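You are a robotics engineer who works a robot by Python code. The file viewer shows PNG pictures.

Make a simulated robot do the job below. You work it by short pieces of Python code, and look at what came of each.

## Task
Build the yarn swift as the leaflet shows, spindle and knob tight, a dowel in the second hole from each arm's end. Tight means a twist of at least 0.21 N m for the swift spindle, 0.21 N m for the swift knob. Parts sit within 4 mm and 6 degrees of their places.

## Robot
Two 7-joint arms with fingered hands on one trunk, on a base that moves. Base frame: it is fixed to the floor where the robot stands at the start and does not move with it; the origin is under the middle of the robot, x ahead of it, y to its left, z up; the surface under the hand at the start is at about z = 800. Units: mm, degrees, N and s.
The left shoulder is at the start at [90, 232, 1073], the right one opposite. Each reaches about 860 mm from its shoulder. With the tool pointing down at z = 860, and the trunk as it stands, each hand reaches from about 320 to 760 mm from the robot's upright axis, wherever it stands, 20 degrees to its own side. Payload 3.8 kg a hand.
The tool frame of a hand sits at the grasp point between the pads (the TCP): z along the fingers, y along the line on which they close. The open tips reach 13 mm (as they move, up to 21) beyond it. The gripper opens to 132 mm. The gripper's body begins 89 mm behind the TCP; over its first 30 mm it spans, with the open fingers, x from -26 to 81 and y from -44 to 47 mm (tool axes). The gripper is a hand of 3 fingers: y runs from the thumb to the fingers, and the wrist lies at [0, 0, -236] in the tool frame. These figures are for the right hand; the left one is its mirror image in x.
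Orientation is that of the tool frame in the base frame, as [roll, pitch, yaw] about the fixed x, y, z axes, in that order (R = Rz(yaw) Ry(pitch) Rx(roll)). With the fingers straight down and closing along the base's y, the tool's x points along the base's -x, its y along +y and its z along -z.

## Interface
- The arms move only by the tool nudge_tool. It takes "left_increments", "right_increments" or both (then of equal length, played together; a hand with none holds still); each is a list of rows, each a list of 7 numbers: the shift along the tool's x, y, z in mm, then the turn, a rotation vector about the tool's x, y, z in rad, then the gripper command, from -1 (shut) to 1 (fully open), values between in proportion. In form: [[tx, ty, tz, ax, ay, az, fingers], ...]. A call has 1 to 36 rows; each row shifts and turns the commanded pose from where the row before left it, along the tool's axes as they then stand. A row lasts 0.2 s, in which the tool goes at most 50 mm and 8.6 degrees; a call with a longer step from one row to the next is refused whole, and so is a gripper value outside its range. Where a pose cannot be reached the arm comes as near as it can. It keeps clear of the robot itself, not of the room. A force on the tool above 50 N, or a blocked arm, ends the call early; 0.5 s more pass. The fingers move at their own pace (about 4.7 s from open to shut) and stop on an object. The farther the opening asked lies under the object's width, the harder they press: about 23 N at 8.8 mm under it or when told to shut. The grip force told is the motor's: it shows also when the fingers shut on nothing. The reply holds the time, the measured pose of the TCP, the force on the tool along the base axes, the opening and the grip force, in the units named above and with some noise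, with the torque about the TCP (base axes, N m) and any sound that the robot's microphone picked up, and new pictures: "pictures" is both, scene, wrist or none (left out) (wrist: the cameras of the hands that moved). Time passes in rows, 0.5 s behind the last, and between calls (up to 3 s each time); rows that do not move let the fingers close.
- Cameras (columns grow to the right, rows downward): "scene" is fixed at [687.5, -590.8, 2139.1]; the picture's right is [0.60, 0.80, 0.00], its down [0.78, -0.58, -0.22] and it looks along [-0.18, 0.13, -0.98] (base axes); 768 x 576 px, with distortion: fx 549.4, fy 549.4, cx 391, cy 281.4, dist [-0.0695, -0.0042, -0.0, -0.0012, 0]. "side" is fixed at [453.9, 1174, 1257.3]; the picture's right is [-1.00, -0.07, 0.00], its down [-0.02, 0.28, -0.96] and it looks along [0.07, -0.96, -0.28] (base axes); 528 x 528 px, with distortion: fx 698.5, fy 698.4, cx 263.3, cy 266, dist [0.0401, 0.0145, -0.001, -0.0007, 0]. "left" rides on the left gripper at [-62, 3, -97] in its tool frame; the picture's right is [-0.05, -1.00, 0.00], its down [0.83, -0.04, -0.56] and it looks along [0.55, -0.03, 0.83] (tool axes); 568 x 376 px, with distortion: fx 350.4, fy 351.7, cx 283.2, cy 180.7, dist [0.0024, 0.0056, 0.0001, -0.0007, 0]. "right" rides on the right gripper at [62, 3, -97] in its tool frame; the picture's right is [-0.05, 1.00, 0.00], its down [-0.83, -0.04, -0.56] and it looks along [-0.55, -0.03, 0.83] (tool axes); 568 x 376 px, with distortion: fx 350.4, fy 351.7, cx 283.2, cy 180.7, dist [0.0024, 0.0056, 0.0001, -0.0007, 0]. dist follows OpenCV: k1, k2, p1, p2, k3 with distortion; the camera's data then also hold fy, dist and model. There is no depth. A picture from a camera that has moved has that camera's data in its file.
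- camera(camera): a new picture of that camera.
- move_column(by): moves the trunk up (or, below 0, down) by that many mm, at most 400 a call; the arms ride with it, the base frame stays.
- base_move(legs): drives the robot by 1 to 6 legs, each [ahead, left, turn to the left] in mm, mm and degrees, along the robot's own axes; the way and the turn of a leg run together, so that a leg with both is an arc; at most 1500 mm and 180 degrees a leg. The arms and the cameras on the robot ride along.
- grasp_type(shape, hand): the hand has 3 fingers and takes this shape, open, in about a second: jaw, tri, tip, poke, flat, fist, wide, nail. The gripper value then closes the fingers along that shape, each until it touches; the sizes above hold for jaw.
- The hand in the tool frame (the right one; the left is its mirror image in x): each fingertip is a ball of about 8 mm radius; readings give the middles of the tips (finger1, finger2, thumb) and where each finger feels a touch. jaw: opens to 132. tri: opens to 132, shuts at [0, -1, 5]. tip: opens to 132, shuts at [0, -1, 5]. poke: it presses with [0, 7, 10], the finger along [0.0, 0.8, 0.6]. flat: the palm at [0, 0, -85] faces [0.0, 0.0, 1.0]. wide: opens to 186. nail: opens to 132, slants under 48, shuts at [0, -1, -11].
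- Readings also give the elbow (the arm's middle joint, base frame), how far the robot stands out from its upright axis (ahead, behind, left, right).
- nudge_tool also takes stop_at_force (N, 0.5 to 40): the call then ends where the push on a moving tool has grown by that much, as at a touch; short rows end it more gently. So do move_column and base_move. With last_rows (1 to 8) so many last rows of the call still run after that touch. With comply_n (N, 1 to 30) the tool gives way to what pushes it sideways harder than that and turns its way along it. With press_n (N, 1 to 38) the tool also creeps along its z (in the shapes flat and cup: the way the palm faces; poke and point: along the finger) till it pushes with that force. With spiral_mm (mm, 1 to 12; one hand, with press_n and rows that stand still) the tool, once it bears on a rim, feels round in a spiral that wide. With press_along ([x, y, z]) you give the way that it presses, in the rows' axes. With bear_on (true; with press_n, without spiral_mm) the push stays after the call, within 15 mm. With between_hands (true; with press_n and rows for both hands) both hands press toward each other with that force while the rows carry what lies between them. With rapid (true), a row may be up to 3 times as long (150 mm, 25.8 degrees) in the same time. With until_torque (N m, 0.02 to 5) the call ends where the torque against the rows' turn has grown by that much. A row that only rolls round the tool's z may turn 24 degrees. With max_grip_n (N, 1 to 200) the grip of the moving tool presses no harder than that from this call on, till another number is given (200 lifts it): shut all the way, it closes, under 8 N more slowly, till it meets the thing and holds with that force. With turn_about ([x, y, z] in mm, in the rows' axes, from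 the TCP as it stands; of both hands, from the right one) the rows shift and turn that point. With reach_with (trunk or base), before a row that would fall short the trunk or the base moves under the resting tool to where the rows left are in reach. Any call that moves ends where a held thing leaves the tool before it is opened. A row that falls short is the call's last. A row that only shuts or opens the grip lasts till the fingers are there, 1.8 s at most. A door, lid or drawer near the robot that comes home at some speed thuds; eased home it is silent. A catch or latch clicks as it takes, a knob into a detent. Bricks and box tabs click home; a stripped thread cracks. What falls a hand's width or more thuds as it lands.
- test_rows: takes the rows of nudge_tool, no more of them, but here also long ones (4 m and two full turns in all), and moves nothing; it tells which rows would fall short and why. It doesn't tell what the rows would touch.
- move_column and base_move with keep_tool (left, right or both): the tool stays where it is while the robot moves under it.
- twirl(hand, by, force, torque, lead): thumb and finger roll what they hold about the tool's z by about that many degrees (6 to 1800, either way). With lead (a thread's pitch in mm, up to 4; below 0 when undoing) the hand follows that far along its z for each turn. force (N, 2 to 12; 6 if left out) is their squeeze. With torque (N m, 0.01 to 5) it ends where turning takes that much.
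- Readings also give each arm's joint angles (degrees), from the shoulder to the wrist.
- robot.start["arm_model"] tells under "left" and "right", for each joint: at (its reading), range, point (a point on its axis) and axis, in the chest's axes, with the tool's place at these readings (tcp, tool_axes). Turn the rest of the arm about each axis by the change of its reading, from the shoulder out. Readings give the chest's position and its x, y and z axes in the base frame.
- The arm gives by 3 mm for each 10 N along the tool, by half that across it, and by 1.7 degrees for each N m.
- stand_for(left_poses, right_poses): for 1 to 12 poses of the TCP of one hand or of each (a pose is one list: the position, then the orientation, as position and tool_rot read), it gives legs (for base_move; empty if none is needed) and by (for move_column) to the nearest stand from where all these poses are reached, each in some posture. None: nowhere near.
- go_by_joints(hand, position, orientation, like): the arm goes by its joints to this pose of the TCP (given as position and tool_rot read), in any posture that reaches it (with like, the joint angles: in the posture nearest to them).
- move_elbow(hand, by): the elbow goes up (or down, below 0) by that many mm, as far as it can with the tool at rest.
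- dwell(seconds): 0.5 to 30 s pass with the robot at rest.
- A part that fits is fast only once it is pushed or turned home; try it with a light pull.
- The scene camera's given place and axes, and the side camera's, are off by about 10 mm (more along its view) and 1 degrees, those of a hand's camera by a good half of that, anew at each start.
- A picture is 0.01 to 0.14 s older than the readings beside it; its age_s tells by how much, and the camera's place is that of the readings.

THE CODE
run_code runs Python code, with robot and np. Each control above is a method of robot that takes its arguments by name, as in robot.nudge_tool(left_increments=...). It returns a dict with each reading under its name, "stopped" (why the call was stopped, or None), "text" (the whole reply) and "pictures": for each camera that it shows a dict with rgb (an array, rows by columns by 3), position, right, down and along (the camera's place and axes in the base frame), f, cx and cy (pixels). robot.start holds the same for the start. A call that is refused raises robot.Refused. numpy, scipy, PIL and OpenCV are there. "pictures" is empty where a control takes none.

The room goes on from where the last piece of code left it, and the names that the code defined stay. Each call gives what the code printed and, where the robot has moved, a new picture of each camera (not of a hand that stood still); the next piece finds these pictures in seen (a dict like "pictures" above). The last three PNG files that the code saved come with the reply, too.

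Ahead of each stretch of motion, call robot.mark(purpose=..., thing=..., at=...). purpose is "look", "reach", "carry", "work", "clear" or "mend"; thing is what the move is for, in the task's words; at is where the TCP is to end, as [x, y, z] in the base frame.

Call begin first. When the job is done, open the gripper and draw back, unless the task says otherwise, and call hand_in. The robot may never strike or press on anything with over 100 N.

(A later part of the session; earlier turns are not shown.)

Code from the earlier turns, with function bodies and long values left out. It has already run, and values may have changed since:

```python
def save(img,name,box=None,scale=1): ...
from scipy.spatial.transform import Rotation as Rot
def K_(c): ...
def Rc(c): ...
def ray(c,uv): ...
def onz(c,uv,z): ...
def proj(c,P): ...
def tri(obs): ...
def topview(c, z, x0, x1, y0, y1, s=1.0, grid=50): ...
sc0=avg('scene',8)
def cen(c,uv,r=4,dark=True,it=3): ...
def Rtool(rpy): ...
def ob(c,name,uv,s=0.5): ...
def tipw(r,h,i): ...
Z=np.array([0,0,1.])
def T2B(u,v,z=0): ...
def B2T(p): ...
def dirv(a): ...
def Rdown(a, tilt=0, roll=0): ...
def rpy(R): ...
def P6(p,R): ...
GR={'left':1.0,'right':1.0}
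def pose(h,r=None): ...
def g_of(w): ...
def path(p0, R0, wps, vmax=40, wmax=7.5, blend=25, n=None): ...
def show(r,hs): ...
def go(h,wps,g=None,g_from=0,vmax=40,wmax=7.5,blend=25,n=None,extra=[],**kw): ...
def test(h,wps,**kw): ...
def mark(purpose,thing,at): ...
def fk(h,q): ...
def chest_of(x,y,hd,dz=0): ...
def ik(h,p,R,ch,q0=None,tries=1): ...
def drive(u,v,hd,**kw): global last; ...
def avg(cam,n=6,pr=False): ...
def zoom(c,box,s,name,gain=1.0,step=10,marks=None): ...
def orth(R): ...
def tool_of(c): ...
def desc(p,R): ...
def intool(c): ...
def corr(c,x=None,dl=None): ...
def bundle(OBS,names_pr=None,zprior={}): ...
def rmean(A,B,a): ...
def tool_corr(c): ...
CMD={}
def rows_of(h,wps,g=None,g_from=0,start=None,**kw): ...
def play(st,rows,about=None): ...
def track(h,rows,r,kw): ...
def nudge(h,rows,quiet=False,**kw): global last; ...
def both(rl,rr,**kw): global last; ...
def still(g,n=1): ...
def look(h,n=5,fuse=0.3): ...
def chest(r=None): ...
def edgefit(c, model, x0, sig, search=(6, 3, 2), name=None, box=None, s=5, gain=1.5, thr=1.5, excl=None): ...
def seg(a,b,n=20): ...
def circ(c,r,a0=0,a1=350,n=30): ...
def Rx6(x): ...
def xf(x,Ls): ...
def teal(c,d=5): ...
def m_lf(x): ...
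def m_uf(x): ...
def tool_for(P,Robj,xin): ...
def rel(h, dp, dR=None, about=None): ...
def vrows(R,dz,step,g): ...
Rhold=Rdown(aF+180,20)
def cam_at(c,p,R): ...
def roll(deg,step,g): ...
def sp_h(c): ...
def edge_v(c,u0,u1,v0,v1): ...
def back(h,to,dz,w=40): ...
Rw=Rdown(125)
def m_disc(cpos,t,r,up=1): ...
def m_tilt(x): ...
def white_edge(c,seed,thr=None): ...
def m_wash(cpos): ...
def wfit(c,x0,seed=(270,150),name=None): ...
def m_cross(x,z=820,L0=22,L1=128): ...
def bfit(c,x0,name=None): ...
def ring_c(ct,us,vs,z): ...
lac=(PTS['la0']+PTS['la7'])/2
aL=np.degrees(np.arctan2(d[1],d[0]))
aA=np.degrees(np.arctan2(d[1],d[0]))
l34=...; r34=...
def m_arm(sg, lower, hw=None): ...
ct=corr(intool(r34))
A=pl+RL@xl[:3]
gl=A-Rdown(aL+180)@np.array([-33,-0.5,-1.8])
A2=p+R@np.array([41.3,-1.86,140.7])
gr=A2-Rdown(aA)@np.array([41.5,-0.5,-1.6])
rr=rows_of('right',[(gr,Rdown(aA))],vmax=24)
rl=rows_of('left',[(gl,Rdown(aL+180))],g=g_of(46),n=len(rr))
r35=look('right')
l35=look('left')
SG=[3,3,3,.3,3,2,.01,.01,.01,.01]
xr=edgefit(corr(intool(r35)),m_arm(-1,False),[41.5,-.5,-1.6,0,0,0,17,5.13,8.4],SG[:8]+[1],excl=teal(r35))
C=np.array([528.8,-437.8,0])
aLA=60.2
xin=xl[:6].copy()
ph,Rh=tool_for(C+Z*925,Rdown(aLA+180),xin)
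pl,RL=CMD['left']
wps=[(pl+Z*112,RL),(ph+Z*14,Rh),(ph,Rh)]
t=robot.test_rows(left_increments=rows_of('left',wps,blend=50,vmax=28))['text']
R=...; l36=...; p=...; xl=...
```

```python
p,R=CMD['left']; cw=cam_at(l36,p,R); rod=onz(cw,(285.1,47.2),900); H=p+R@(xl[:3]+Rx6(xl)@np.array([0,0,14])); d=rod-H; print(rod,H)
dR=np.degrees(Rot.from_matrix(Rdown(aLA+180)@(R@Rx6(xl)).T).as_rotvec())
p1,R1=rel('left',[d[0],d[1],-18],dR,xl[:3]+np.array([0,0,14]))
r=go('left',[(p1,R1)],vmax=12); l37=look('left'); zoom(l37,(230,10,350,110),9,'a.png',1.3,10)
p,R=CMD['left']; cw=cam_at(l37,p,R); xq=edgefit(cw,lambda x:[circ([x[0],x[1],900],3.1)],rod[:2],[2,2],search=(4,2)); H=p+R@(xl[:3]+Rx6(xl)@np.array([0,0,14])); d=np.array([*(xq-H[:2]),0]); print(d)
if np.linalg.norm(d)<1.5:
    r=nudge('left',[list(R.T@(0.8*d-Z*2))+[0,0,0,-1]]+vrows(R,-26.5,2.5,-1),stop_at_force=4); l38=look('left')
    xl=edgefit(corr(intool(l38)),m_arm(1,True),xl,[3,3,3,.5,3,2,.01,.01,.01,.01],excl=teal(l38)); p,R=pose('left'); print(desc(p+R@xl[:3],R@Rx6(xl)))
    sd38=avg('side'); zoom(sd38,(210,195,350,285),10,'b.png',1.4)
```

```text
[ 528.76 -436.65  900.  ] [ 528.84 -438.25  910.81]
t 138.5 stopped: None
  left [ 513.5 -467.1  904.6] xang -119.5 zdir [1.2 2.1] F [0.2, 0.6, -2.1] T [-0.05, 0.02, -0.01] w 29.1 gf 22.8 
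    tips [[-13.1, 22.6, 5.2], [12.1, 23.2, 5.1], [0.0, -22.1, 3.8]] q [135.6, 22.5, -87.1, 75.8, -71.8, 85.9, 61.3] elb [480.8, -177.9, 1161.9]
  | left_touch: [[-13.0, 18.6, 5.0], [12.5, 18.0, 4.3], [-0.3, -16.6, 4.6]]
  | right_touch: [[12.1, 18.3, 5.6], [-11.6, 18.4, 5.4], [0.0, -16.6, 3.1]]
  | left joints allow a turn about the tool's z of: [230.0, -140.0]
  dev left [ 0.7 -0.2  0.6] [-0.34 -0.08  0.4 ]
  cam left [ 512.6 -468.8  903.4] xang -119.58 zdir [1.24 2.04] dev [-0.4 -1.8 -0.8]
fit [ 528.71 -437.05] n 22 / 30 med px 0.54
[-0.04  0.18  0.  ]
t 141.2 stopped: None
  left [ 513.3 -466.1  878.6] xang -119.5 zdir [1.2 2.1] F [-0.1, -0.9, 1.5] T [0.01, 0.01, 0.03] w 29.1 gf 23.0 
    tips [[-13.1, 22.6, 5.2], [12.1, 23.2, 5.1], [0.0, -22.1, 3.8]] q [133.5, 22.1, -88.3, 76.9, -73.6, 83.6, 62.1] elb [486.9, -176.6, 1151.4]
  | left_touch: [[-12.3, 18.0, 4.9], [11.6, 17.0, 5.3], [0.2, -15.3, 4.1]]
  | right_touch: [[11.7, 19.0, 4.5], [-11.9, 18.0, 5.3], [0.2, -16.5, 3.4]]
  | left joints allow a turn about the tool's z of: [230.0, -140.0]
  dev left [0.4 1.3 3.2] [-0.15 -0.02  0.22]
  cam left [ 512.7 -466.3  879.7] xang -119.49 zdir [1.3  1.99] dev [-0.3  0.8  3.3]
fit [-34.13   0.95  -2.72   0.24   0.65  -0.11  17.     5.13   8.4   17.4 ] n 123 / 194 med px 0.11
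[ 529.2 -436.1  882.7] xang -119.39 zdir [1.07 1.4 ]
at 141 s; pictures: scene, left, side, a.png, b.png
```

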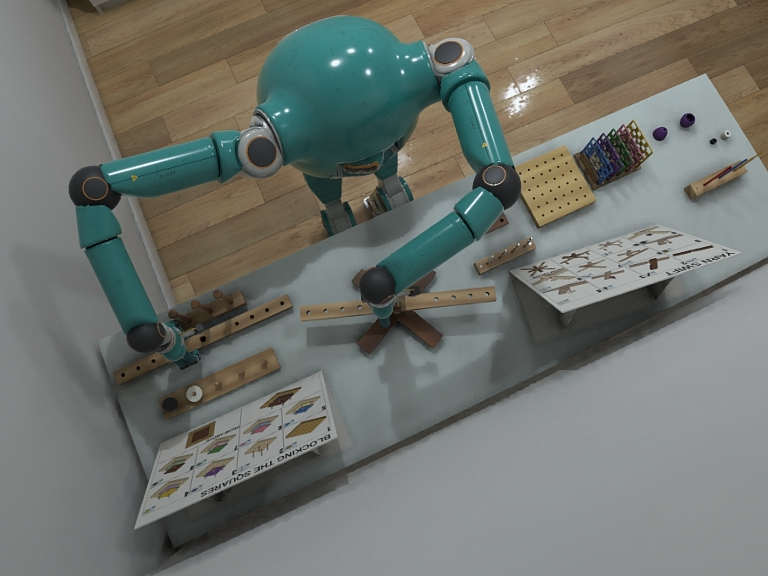

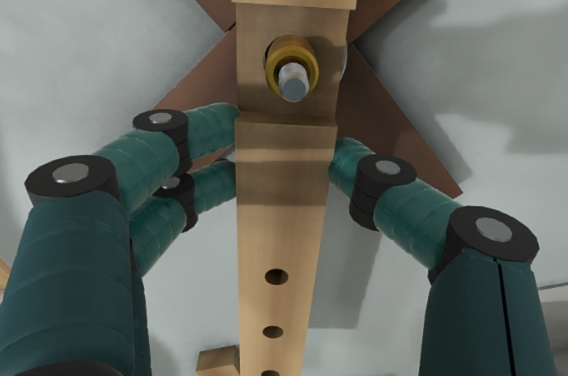

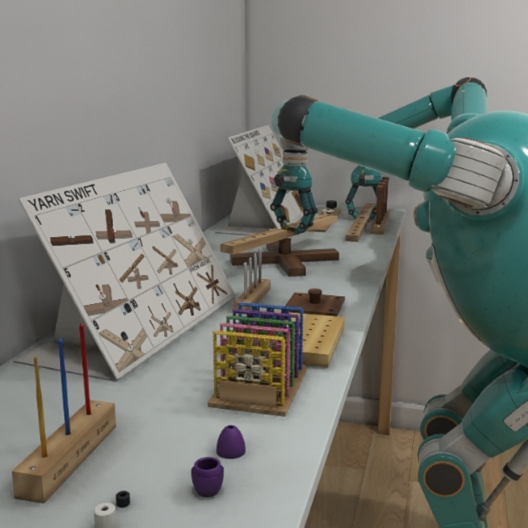

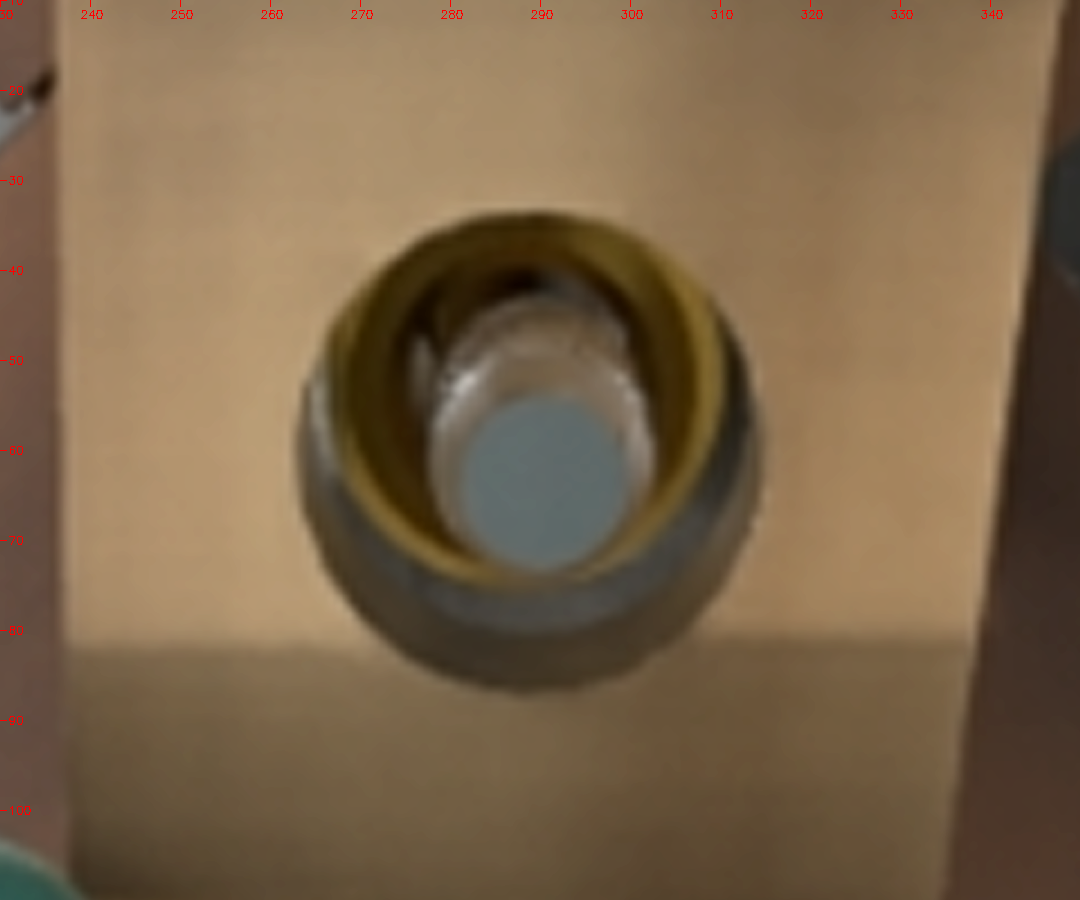

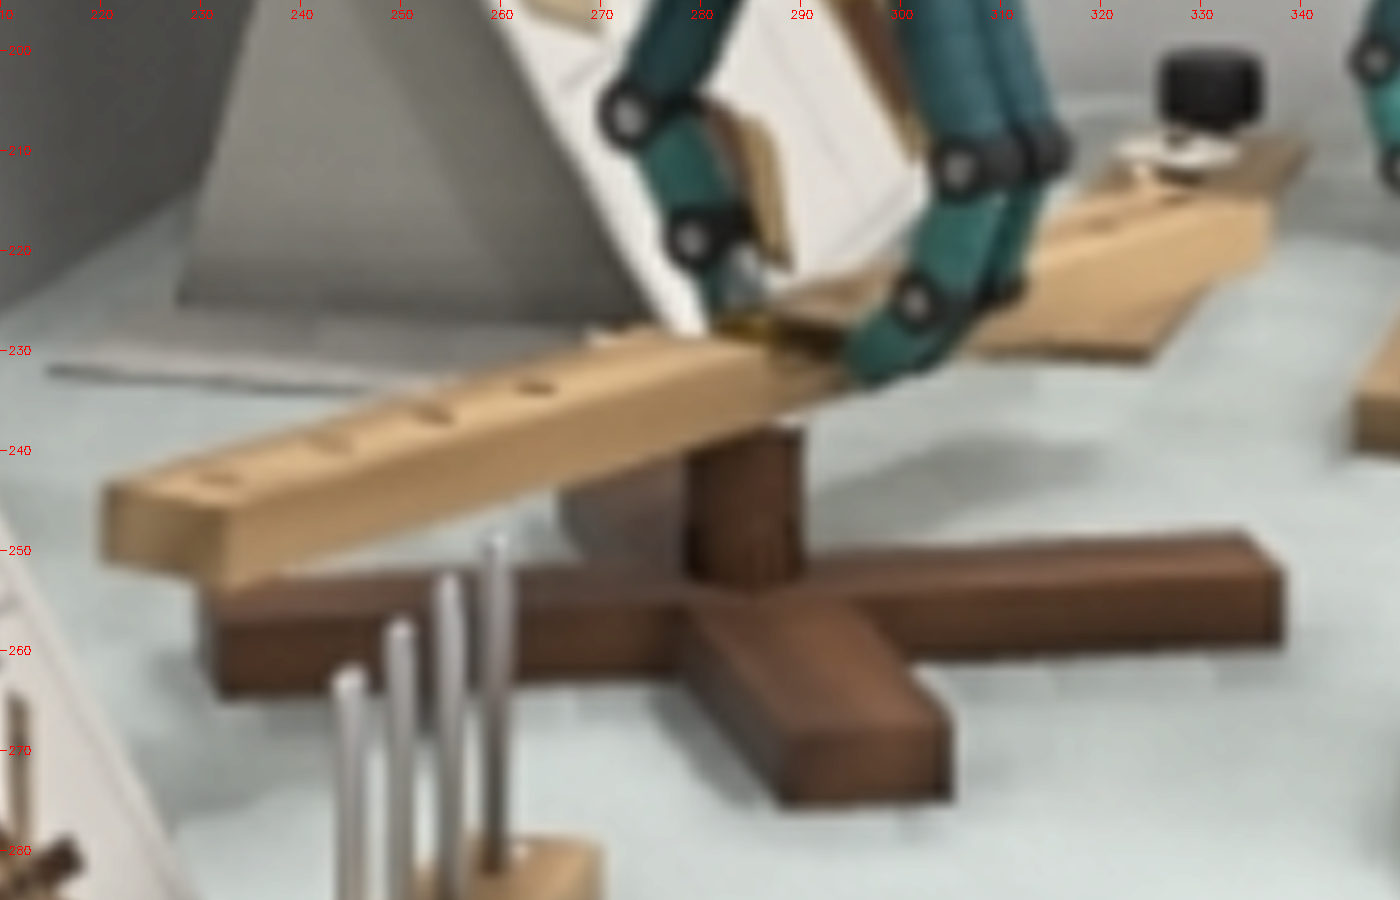

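```python
p,R=CMD['left']; hold=np.array([500.1,-333.4,820.0]); G=g_of(52)
wps=[(p+Z*52,R),(hold+Z*105,Rhold),(hold,Rhold)]
rows=[list(R.T@(Z*2))+[0,0,0,-1]]+still(G)+rows_of('left',wps,g=G,start=(p+Z*1,R),blend=22,vmax=34)
rows=[[float(a) for a in k] for k in rows]
t=robot.test_rows(left_increments=rows)['text']; print(t,len(rows))
if t.startswith('every'):
    mark('reach','end of the lower foot, to steady it',hold)
    r=nudge('left',rows); l39=look('left'); sc39=avg('scene'); sd39=avg('side')
    xc=edgefit(cam_at(l39,*CMD['left']),m_cross,[529,-438,820,105],[2,2,2,2],search=(5,3,2),excl=teal(l39,9))
    p,R=CMD['left']; e=R.T@(xc[:3]+108*dirv(xc[3])-p); print(e)
    if abs(e[1]+0.3)<1.6:
        r=nudge('left',still(-1,2))
    zoom(sc39,(290,255,510,365),6.5,'a.png',1.5)
```

```text
every row is in reach
left fingertips at the last pose, as now bent (base frame): [[476.0, -329.0, 811.0], [482.0, -351.0, 820.0], [522.0, -328.0, 817.0]] 16
t 145.7 stopped: None
  left [ 500.8 -332.8  820.2] xang -75.0 zdir [  5.  -18.8] F [0.0, -0.4, 0.5] T [0.02, 0.03, -0.01] w 51.5 gf 0.1 
    tips [[-12.3, 34.2, 5.4], [11.6, 33.9, 5.1], [0.5, -34.3, 4.5]] q [122.3, 58.1, -93.5, 123.4, -97.2, 54.9, 120.5] elb [507.4, 26.2, 1130.6]
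  | right_touch: [[11.0, 18.4, 4.5], [-11.8, 18.4, 5.0], [0.1, -16.4, 3.0]]
  | left joints allow a turn about the tool's z of: [290.0, -50.0]
  dev left [ 0.7  0.6 -0.8] [ 0.1   0.03 -0.4 ]
  cam left [ 502.  -332.4  819. ] xang -75.09 zdir [  5.02 -18.9 ] dev [ 1.7  0.8 -1.8]
fit [ 528.29 -437.85  821.3   105.48] n 134 / 192 med px 0.28
[ 0.74  1.52 -0.88]
at 146 s; pictures: scene, left, side, a.png
```

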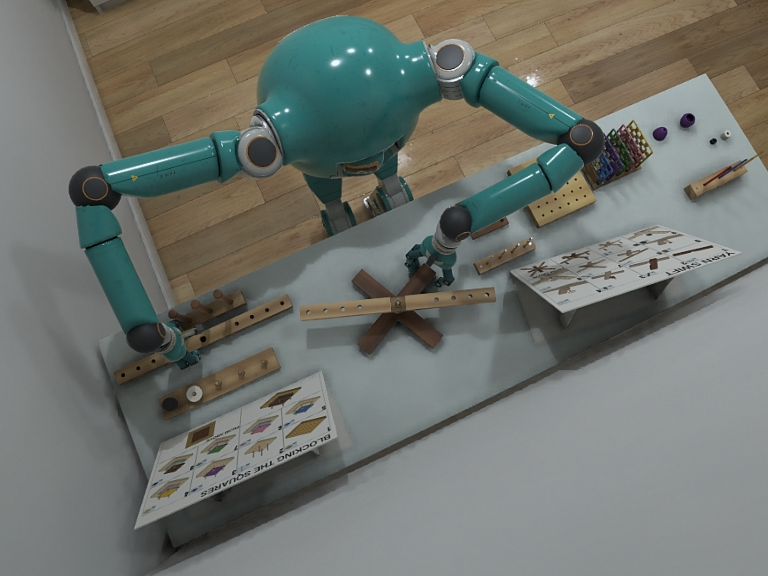

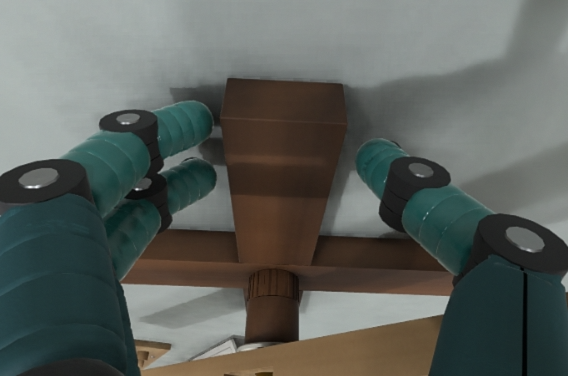

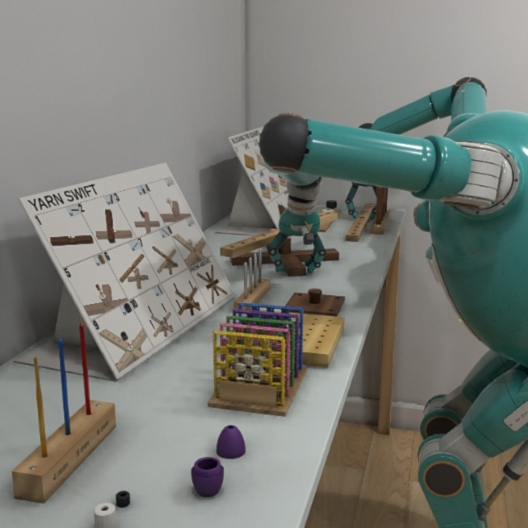

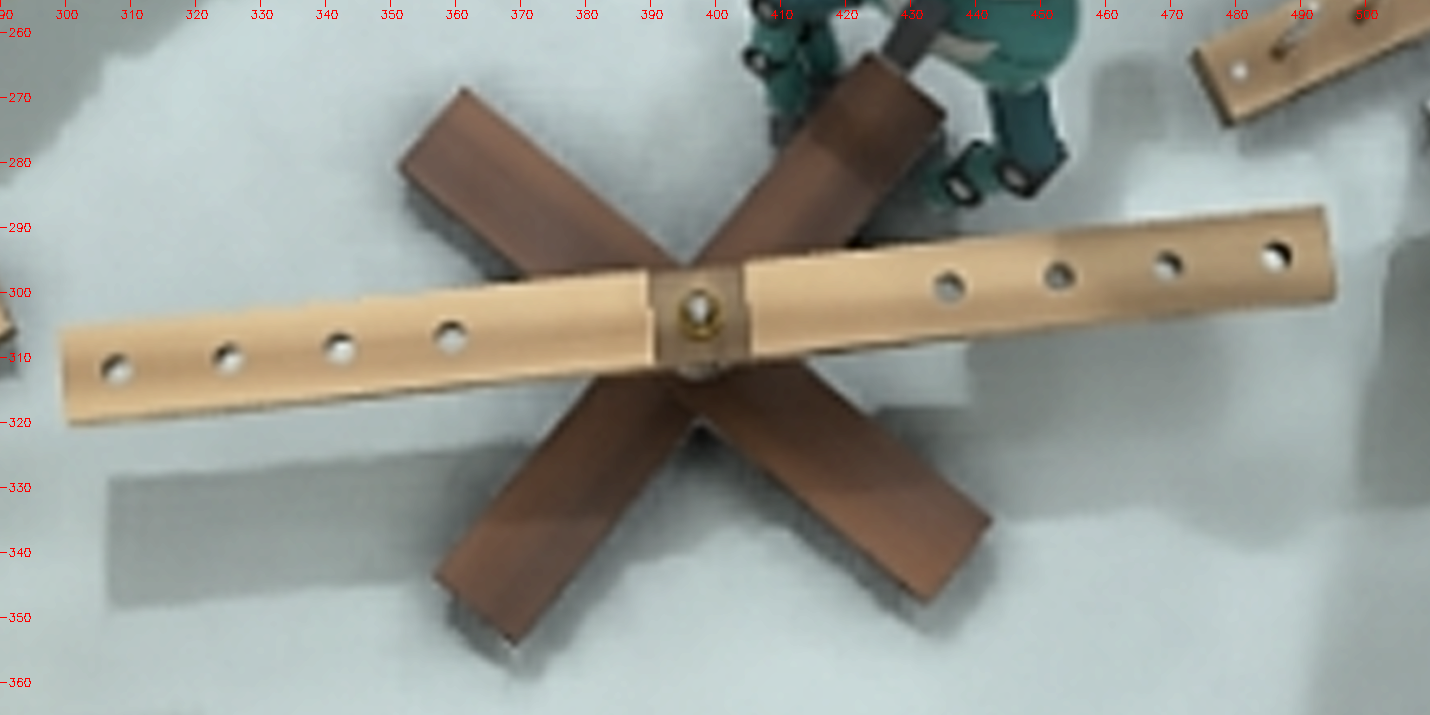

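```python
def m_bar(x,ang=0): 
    a=dirv(x[3]+ang); b=dirv(x[3]+ang+90); c0=np.array(x[:3])
    return [seg(c0+s*25*a+t*17*b,c0+s*226*a+t*17*b) for s in(1,-1) for t in (1,-1)]+[seg(c0+s*230*a+14*b,c0+s*230*a-14*b,8) for s in(1,-1)]
xa=edgefit(corr(sc39),m_bar,[528.8,-437.5,881,60.5],[3,3,1,2],search=(3,2))
x0_=edgefit(corr(sc0),m_bar,[*lac,aL],[3,3,1,2],search=(3,2))
aUA=xa[3]+90; C=np.array([528.6,-437.6,0])
xin=xr[:6].copy(); xin[4]=-3.2; xin[2]=0.7; xin[3]=0
ph,Rh=tool_for(C+Z*925,Rdown(aUA),xin); p,R=CMD['right']
wps=[(T2B(478,-837,862),Rdown(aA,1)),(T2B(515,-835,935),Rdown(aA,3)),(T2B(545,-600,945),Rdown(86,3)),(ph+Z*16,Rh),(ph,Rh)]
rr=rows_of('right',wps,blend=45,vmax=32,wmax=6)
rl=[[0.3,1.2,-0.3,0,0,float(np.radians(-0.3)),GR['left']]]+still(-1,len(rr)-1)
t=robot.test_rows(right_increments=rr)['text']; print(t,len(rr))
if t.startswith('every'):
    mark('carry','upper arm onto the lower arm',ph-Z*44)
    r=both(rl,rr); r40=look('right'); l40=look('left'); sc40=avg('scene')
    xr=edgefit(corr(intool(r40)),m_arm(-1,False),list(xin)+list(xr[6:]),[3,3,3,.5,3,2,.01,.01,.01],excl=teal(r40))
    p,R=CMD['right']; print(desc(p+R@xr[:3],R@Rx6(xr)))
    zoom(r40,(150,0,420,140),5.4,'a.png',1.3,10,proj(cam_at(r40,p,R),[C+Z*900,C+Z*883]))
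```

```text
fit [ 529.62 -437.19  880.88   60.35] n 96 / 96 med px 0.14
fit [ 344.85 -442.7   818.49   79.75] n 96 / 96 med px 0.1
every row is in reach
right fingertips at the last pose, as now bent (base frame): [[564.0, -432.0, 919.0], [585.0, -444.0, 918.0], [553.0, -477.0, 920.0]] 25
t 151.1 stopped: None
  left [ 501.4 -333.   819.1] xang -74.4 zdir [  5.1 -18.8] F [0.7, 0.0, -1.0] T [0.01, 0.08, 0.02] w 35.8 gf 23.4 
    tips [[-12.8, 25.7, 5.0], [11.4, 25.2, 5.1], [0.2, -24.7, 3.9]] q [122.2, 58.0, -93.5, 123.5, -97.5, 55.0, 121.3] elb [507.4, 26.2, 1130.6]
  right [ 564.5 -456.5  922.7] xang 150.4 zdir [-2.6  1.5] F [-0.4, 0.7, -1.8] T [-0.01, -0.09, 0.01] w 31.4 gf 23.5 
    tips [[12.3, 22.6, 5.1], [-11.7, 23.1, 5.3], [-0.9, -21.5, 3.3]] q [114.5, 52.6, -63.9, 92.2, 98.5, -101.1, -4.2] elb [381.1, -685.8, 1099.1]
  | left_touch: [[-11.5, 20.5, 5.4], [12.0, 20.0, 4.9], [0.0, -19.7, 3.9]]
  | right_touch: [[10.8, 17.4, 6.1], [-10.9, 18.3, 5.1], [0.1, -15.7, 2.9]]
  | left joints allow a turn about the tool's z of: [290.0, -50.0]
  | right joints allow a turn about the tool's z of: [180.0, -160.0]
  dev left [ 1.7  0.5 -1.5] [0.07 0.01 0.12]
  dev right [ 0.7  1.1 -0.7] [-0.11 -0.17 -0.17]
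  cam right [ 563.8 -457.3  923.6] xang 150.36 zdir [-2.57  1.37] dev [-0.2  0.   0.4]
  cam left [ 500.  -333.7  820.4] xang -74.51 zdir [  5.02 -18.83] dev [-0.2 -0.3  0.3]
fit [40.68  0.34  2.61  0.14 -5.55  0.42 17.    5.13  8.41] n 120 / 204 med px 0.1
[ 528.6 -436.9  922.9] xang 150.06 zdir [ 2.06 -1.39]
at 151 s; pictures: scene, right, left, side, a.png
```

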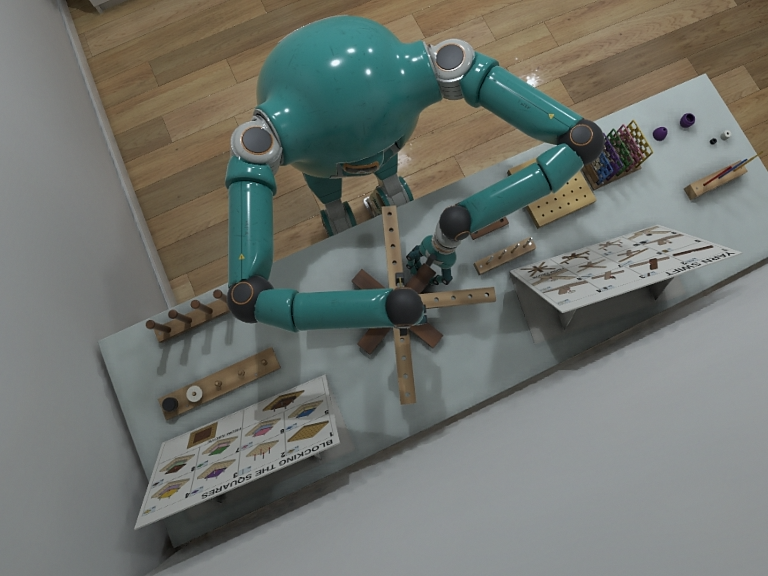

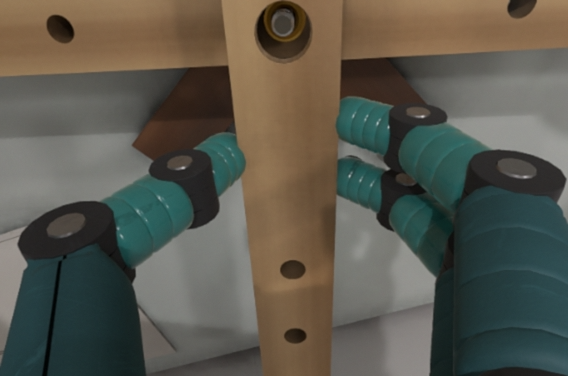

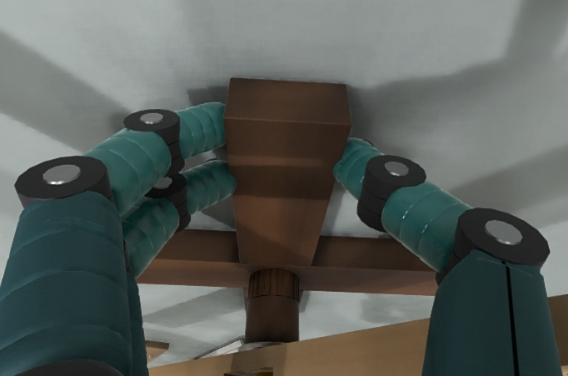

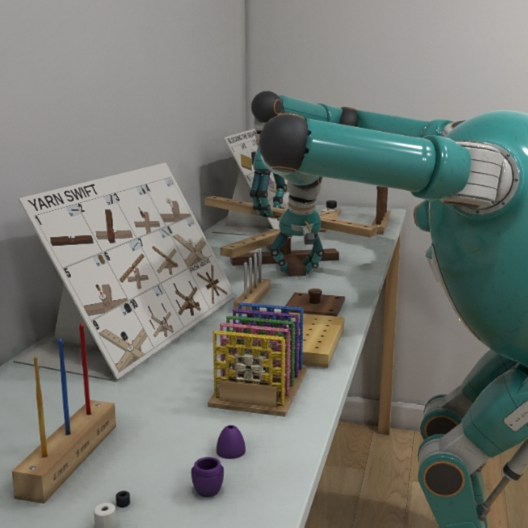

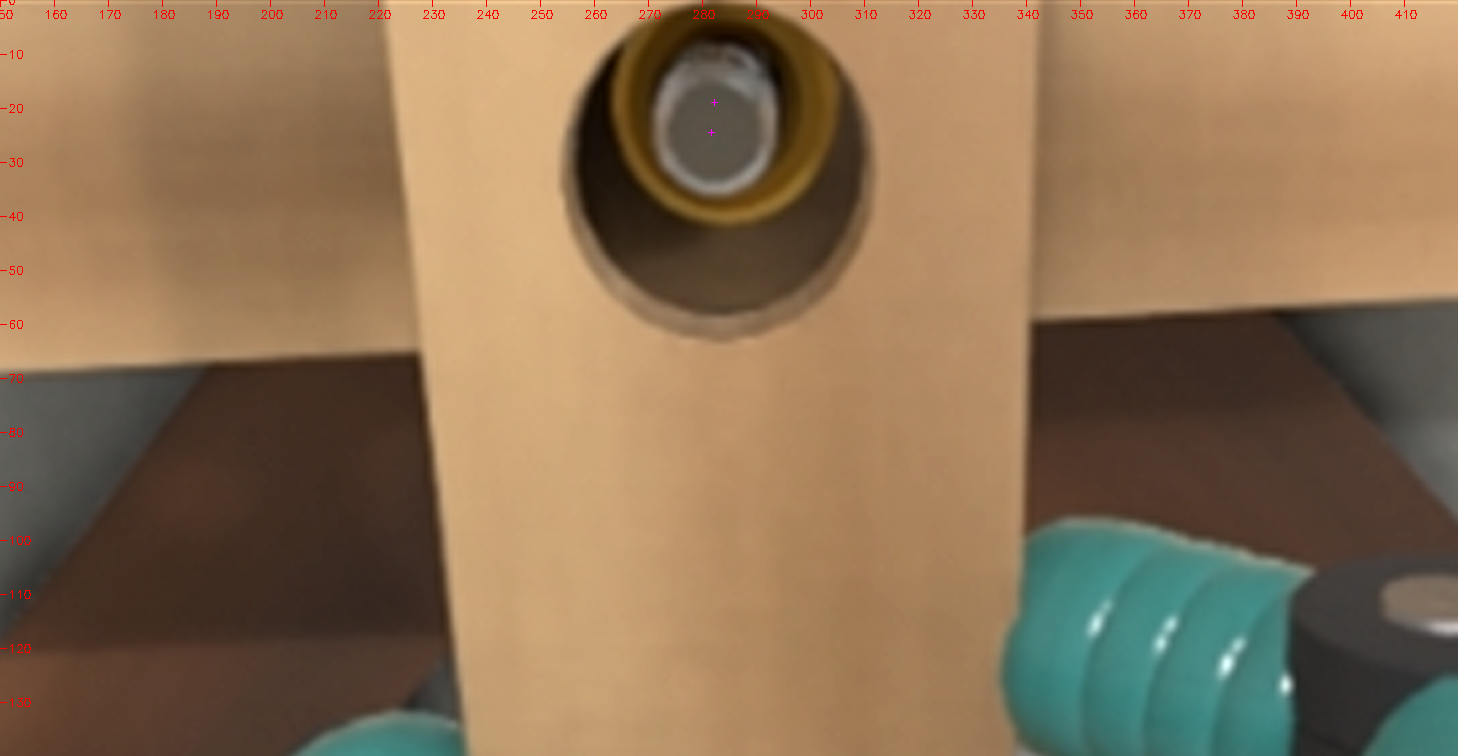

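```python
def m_low(x):
    a=dirv(x[3]); b=dirv(x[3]-90); c0=np.array(x[:3])
    return [seg(c0+s*30*a+17*b,c0+s*100*a+17*b) for s in(1,-1)]+[circ(c0+s*90*a,5.13,n=16) for s in (1,-1)]
p,R=CMD['right']; cw=cam_at(r40,p,R)
xa=edgefit(cw,m_low,[528.8,-437.3,881,60.3],[2,2,2,2],search=(5,2))
bu=onz(cw,(284.5,19.5),882.5); rod=onz(cw,(282.4,24.6),900); H=p+R@(xr[:3]+Rx6(xr)@np.array([0,0,9])); print(bu,rod,H)
d=(bu+xa[:3])/2-H
dR=np.degrees(Rot.from_matrix(Rdown(xa[3]+90,0.3)@(R@Rx6(xr)).T).as_rotvec()); print(d,dR)
p1,R1=rel('right',[d[0],d[1],-19],dR,xr[:3]+Rx6(xr)@np.array([0,0,9]))
r=go('right',[(p1,R1)],vmax=10); r41=look('right'); p,R=CMD['right']; cw=cam_at(r41,p,R)
xr=edgefit(corr(intool(r41)),m_arm(-1,False),xr,[3,3,3,.5,3,2,.01,.01,.01],excl=teal(r41)); print(desc(p+R@xr[:3],R@Rx6(xr)))
xa=edgefit(cw,m_low,xa,[1,1,.5,2],search=(5,2))
xq=edgefit(cw,lambda x:[circ([x[0],x[1],900],3.1)],rod[:2],[2,2],search=(4,2))
zoom(r41,(150,0,420,140),5.4,'a.png',1.3,10)
```

```text
fit [ 528.74 -436.07  882.31   60.58] n 65 / 72 med px 0.08
[ 529.27 -437.    882.5 ] [ 528.77 -437.43  900.  ] [ 528.96 -437.11  913.91]
[  0.04   0.57 -31.5 ] [1.53 2.33 0.53]
t 152.2 stopped: None
  right [ 564.8 -457.7  901.6] xang 151.1 zdir [-4.9  2.9] F [0.2, -0.3, -1.8] T [-0.02, -0.09, 0.0] w 31.4 gf 22.7 
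    tips [[12.3, 22.6, 5.1], [-11.7, 23.1, 5.3], [-0.9, -21.5, 3.3]] q [112.0, 52.0, -64.0, 90.5, 98.7, -99.9, -6.7] elb [386.0, -690.7, 1087.1]
  | left_touch: [[-11.5, 20.3, 5.2], [12.2, 20.4, 4.6], [0.3, -20.5, 3.6]]
  | right_touch: [[12.3, 17.8, 4.5], [-10.3, 17.6, 5.2], [1.0, -16.0, 2.6]]
  | right joints allow a turn about the tool's z of: [180.0, -160.0]
  dev right [ 0.3 -1.1 -0.8] [-0.05 -0.14  0.08]
  cam right [ 565.2 -457.3  902.5] xang 151.14 zdir [-4.68  2.94] dev [ 0.6 -0.4  0.3]
fit [40.7   0.35  2.7   0.29 -5.74  0.42 17.    5.13  8.41] n 119 / 204 med px 0.1
[ 529.3 -437.   903.6] xang 150.63 zdir [-0.04 -0.1 ]
fit [ 528.08 -435.95  881.65   60.44] n 66 / 72 med px 0.11
fit [ 528.53 -437.28] n 26 / 30 med px 0.92
at 152 s; pictures: scene, right, side, a.png
```

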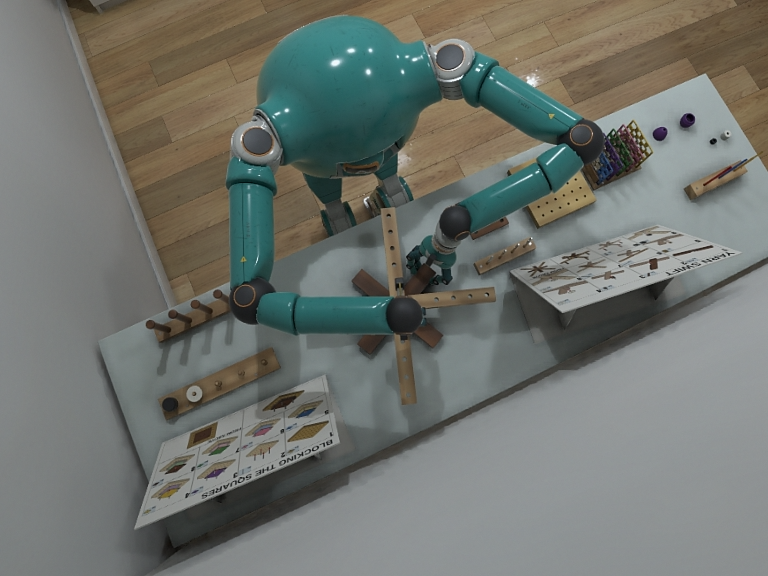

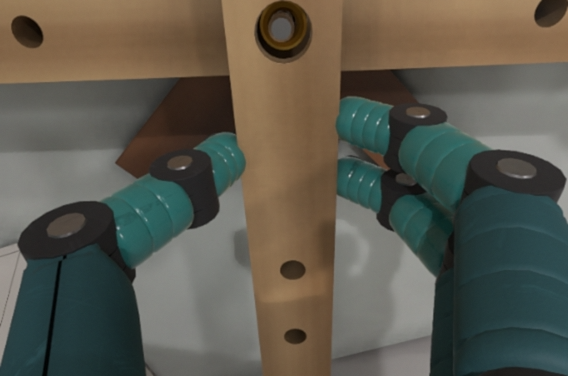

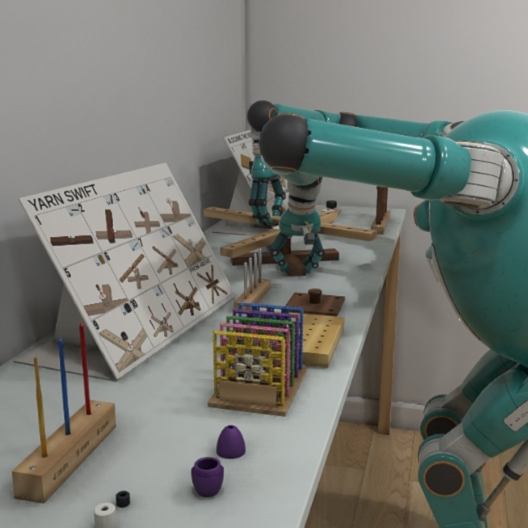

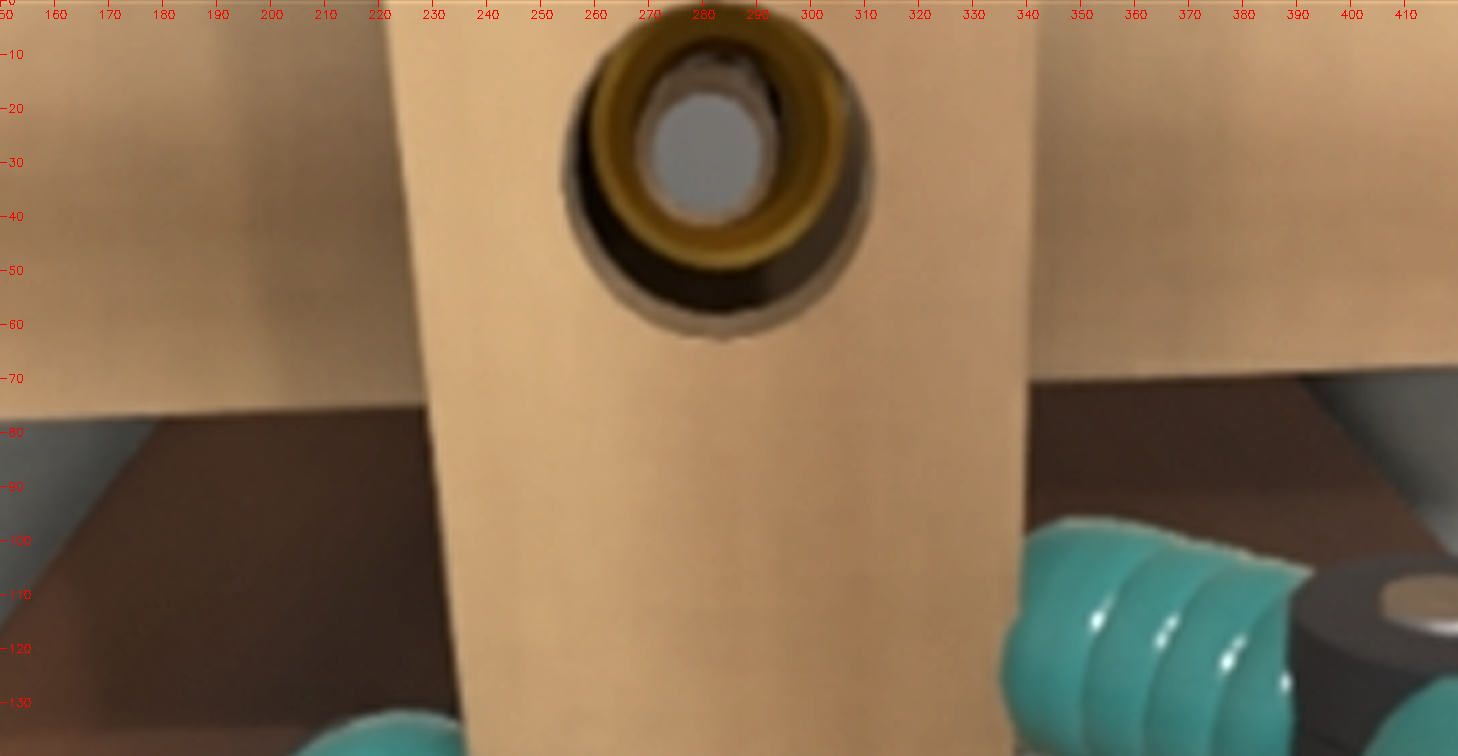

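```python
p1,R1=rel('right',[-0.9,0.7,-1.5],[0,0,-0.15],xr[:3])
r=nudge('right',rows_of('right',[(p1,R1)])+vrows(R1,-22.5,2.0,-1),stop_at_force=4); r42=look('right'); p,R=pose('right'); cw=cam_at(r42,p,R)
xr=edgefit(corr(intool(r42)),m_arm(-1,False),xr,[3,3,3,.5,5,2,.01,.01,.01],search=(10,6,3,2),excl=teal(r42)); print(desc(p+R@xr[:3],R@Rx6(xr)))
xa=edgefit(cw,m_low,xa,[1,1,2,2],search=(5,2))
l42=look('left',fuse=0); zoom(l42,(130,280,440,376),4.5,'a.png',1.4); zoom(avg('side'),(190,185,400,285),7,'b.png',1.4)
```

```text
t 155.2 stopped: None
  right [ 564.5 -456.5  878.8] xang 151.1 zdir [-4.7  3.1] F [0.6, -0.3, 0.3] T [0.01, 0.04, 0.0] w 31.4 gf 22.8 
    tips [[12.3, 22.6, 5.1], [-11.7, 23.1, 5.3], [-0.9, -21.5, 3.3]] q [110.7, 52.1, -65.9, 91.6, 97.6, -97.1, -6.5] elb [386.9, -689.1, 1076.8]
  | left_touch: [[-12.0, 20.7, 5.0], [11.4, 19.9, 4.8], [0.5, -21.0, 3.8]]
  | right_touch: [[12.6, 17.9, 5.6], [-11.2, 17.0, 5.1], [0.3, -15.8, 3.3]]
  | right joints allow a turn about the tool's z of: [180.0, -160.0]
  dev right [ 0.7 -0.1  0.6] [ 0.09 -0.19  0.16]
  cam right [ 564.3 -456.6  880. ] xang 151.10 zdir [-4.79  3.06] dev [ 0.3 -0.2  1.6]
fit [40.65  0.32  0.95  0.17 -3.71  0.4  17.    5.13  8.42] n 122 / 204 med px 0.15
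[ 529.2 -436.6  881.8] xang 150.68 zdir [-1.55  1.09]
fit [ 528.78 -436.35  882.45   60.49] n 31 / 72 med px 0.1
  cam left [ 499.9 -333.6  820.3] xang -74.50 zdir [  5.04 -18.83] dev [-0.2 -0.1  0.1]
at 155 s; pictures: scene, right, side, a.png, b.png
```

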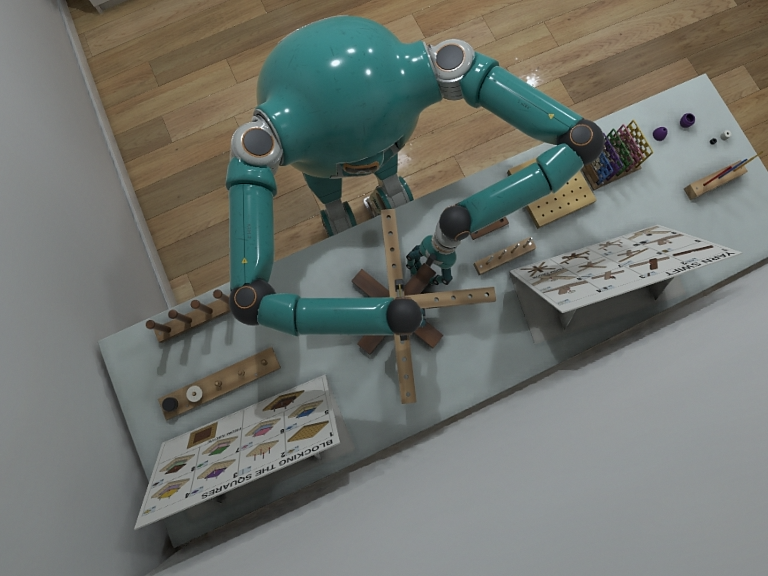

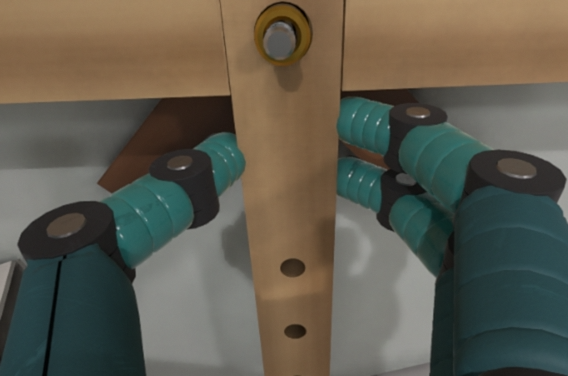

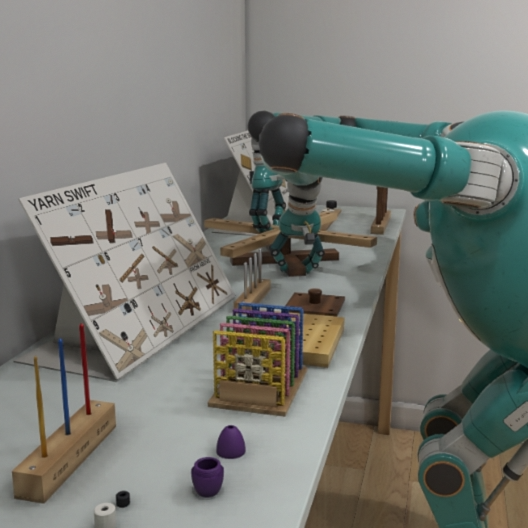

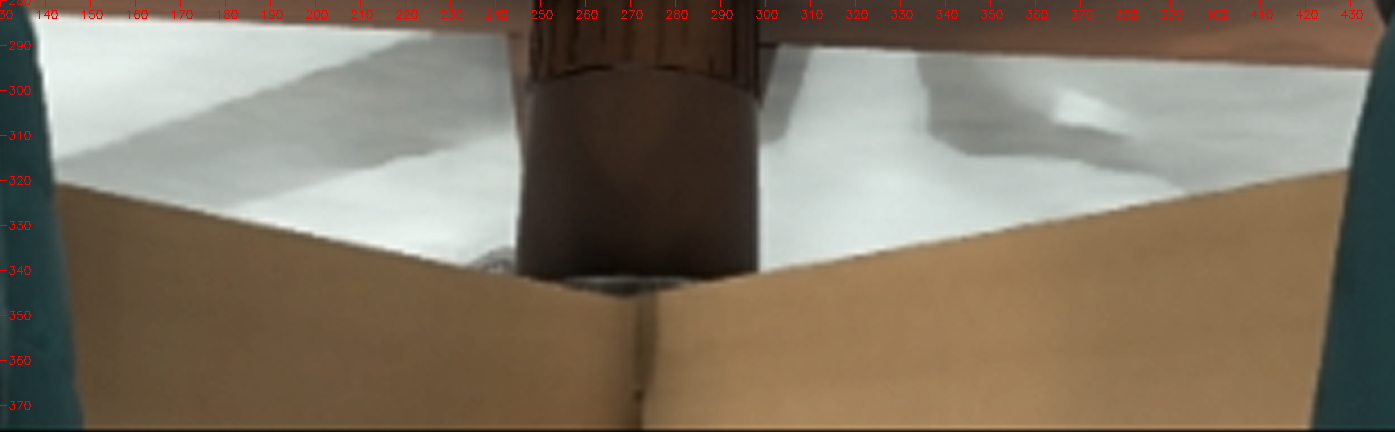

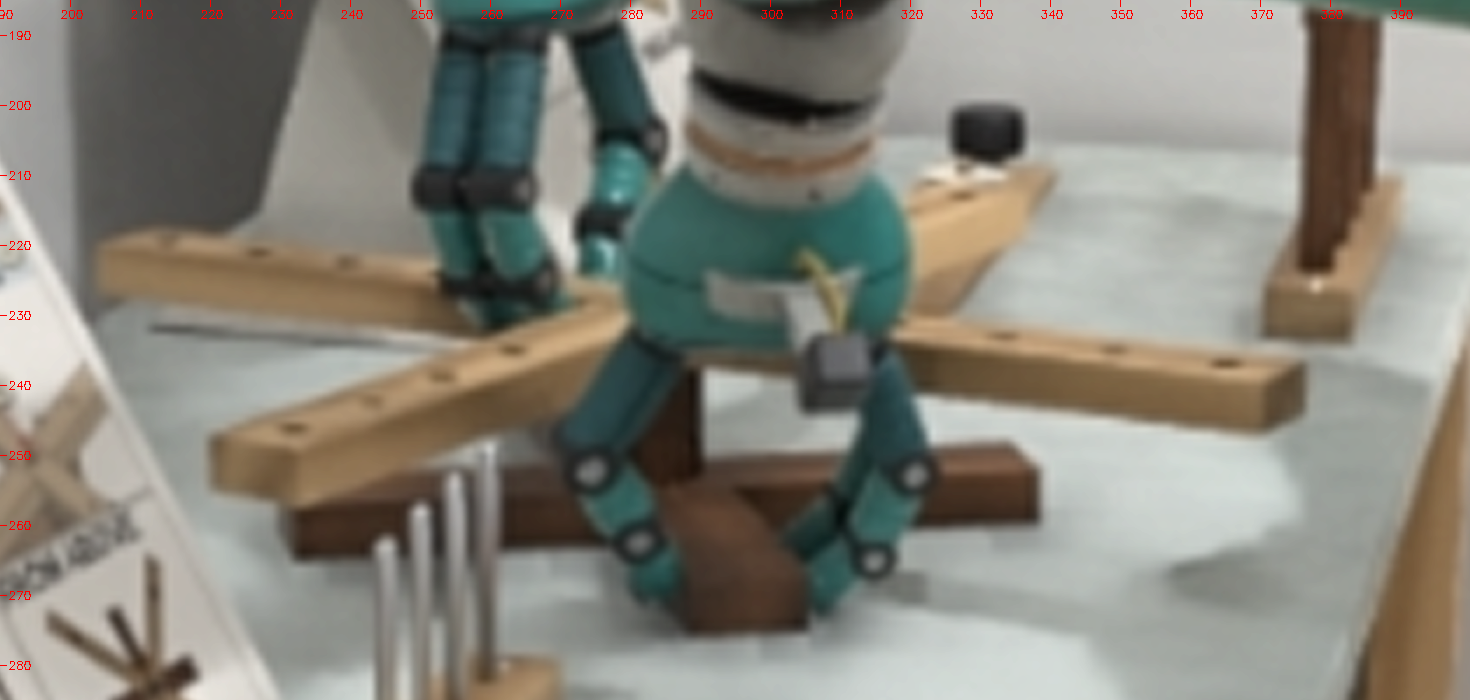

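```python
p,R=CMD['right']; G=g_of(46); w2=np.array([418.8,-952.9,0]); hv=w2+Z*866
mark('reach','second washer',w2+Z*823)
rows=[list(R.T@(Z*1.2))+[0,0,0,-1]]+still(G)+rows_of('right',[(p+Z*55,Rdown(148,3)),(hv+Z*62,Rw),(hv,Rw)],g=G,start=(p+Z*1.2,R),blend=25)
r=nudge('right',rows); r43=look('right'); p,R=CMD['right']
ct=corr(intool(r43)); xw=edgefit(ct,m_disc(ct['position'],2,19,-1),[0,0,45.7],[3,3,5],search=(8,4,2),excl=teal(r43)); W=p+R@xw; print(W)
sc43=avg('scene'); sd43=avg('side')
xa=edgefit(corr(sc43),m_bar,[528.8,-437.5,881,60.5],[3,3,1,2],search=(3,2)); xa2=edgefit(corr(sc43),m_bar,[528.8,-437.5,881,150.5],[3,3,1,2],search=(3,2))
if np.linalg.norm(W-[418.8,-952.9,820.3])<4:
    tq=W-Rw@np.array([-0.3,1.2,3.1])
    r=go('right',[(tq,Rw)],g=g_of(42),vmax=18); r44=look('right'); xt=wfit(r44,np.array([0,1.2,3.1,0,0.]),name='a.png')
```

```text
t 160.6 stopped: None
  right [ 417.6 -955.   865.1] xang 125.1 zdir [-0.3 -0.1] F [-0.4, -0.6, 0.8] T [0.0, -0.02, 0.01] w 46.3 gf 0.1 
    tips [[12.7, 31.2, 5.2], [-12.2, 31.1, 5.2], [-0.1, -32.1, 4.0]] q [82.5, 102.7, -62.5, 71.7, 104.8, -84.9, -53.8] elb [145.0, -832.2, 1119.3]
  | left_touch: [[-12.2, 19.5, 5.4], [12.1, 19.0, 4.4], [0.2, -20.3, 4.5]]
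  | right joints allow a turn about the tool's z of: [220.0, -110.0]
  dev right [-1.2 -2.1 -0.9] [-0.09  0.3   0.1 ]
  cam right [ 418.5 -954.7  865.4] xang 125.17 zdir [-0.33 -0.13] dev [ 0.1 -1.2 -0.3]
fit [ 0.2   2.03 44.9 ] n 40 / 40 med px 0.11
[ 419.89 -952.59  820.73]
fit [ 529.5  -437.15  880.91   60.47] n 96 / 96 med px 0.16
fit [ 528.82 -437.01  880.94  150.77] n 95 / 96 med px 0.11
t 161.7 stopped: None
  right [ 419.6 -952.   823. ] xang 125.1 zdir [-0.3 -0.1] F [-0.7, -0.3, 0.1] T [0.0, 0.02, -0.02] w 41.4 gf 0.0 
    tips [[12.4, 28.1, 4.4], [-11.9, 29.1, 4.9], [-0.9, -29.2, 4.6]] q [84.7, 101.7, -71.5, 72.9, 106.7, -77.8, -53.5] elb [152.5, -832.0, 1112.4]
  | left_touch: [[-11.7, 20.3, 5.4], [11.8, 19.8, 5.6], [0.0, -20.4, 4.2]]
  | right joints allow a turn about the tool's z of: [220.0, -120.0]
  dev right [ 0.9  1.  -0.8] [-0.09  0.3   0.1 ]
  cam right [ 418.8 -951.4  824. ] xang 125.22 zdir [-0.22 -0.03] dev [-0.2  1.3  0.4]
fit [-1.59 -0.93  3.54 -0.42 -0.19] n 60 / 60 med px 0.11
at 162 s; pictures: scene, right, side, a.png
```

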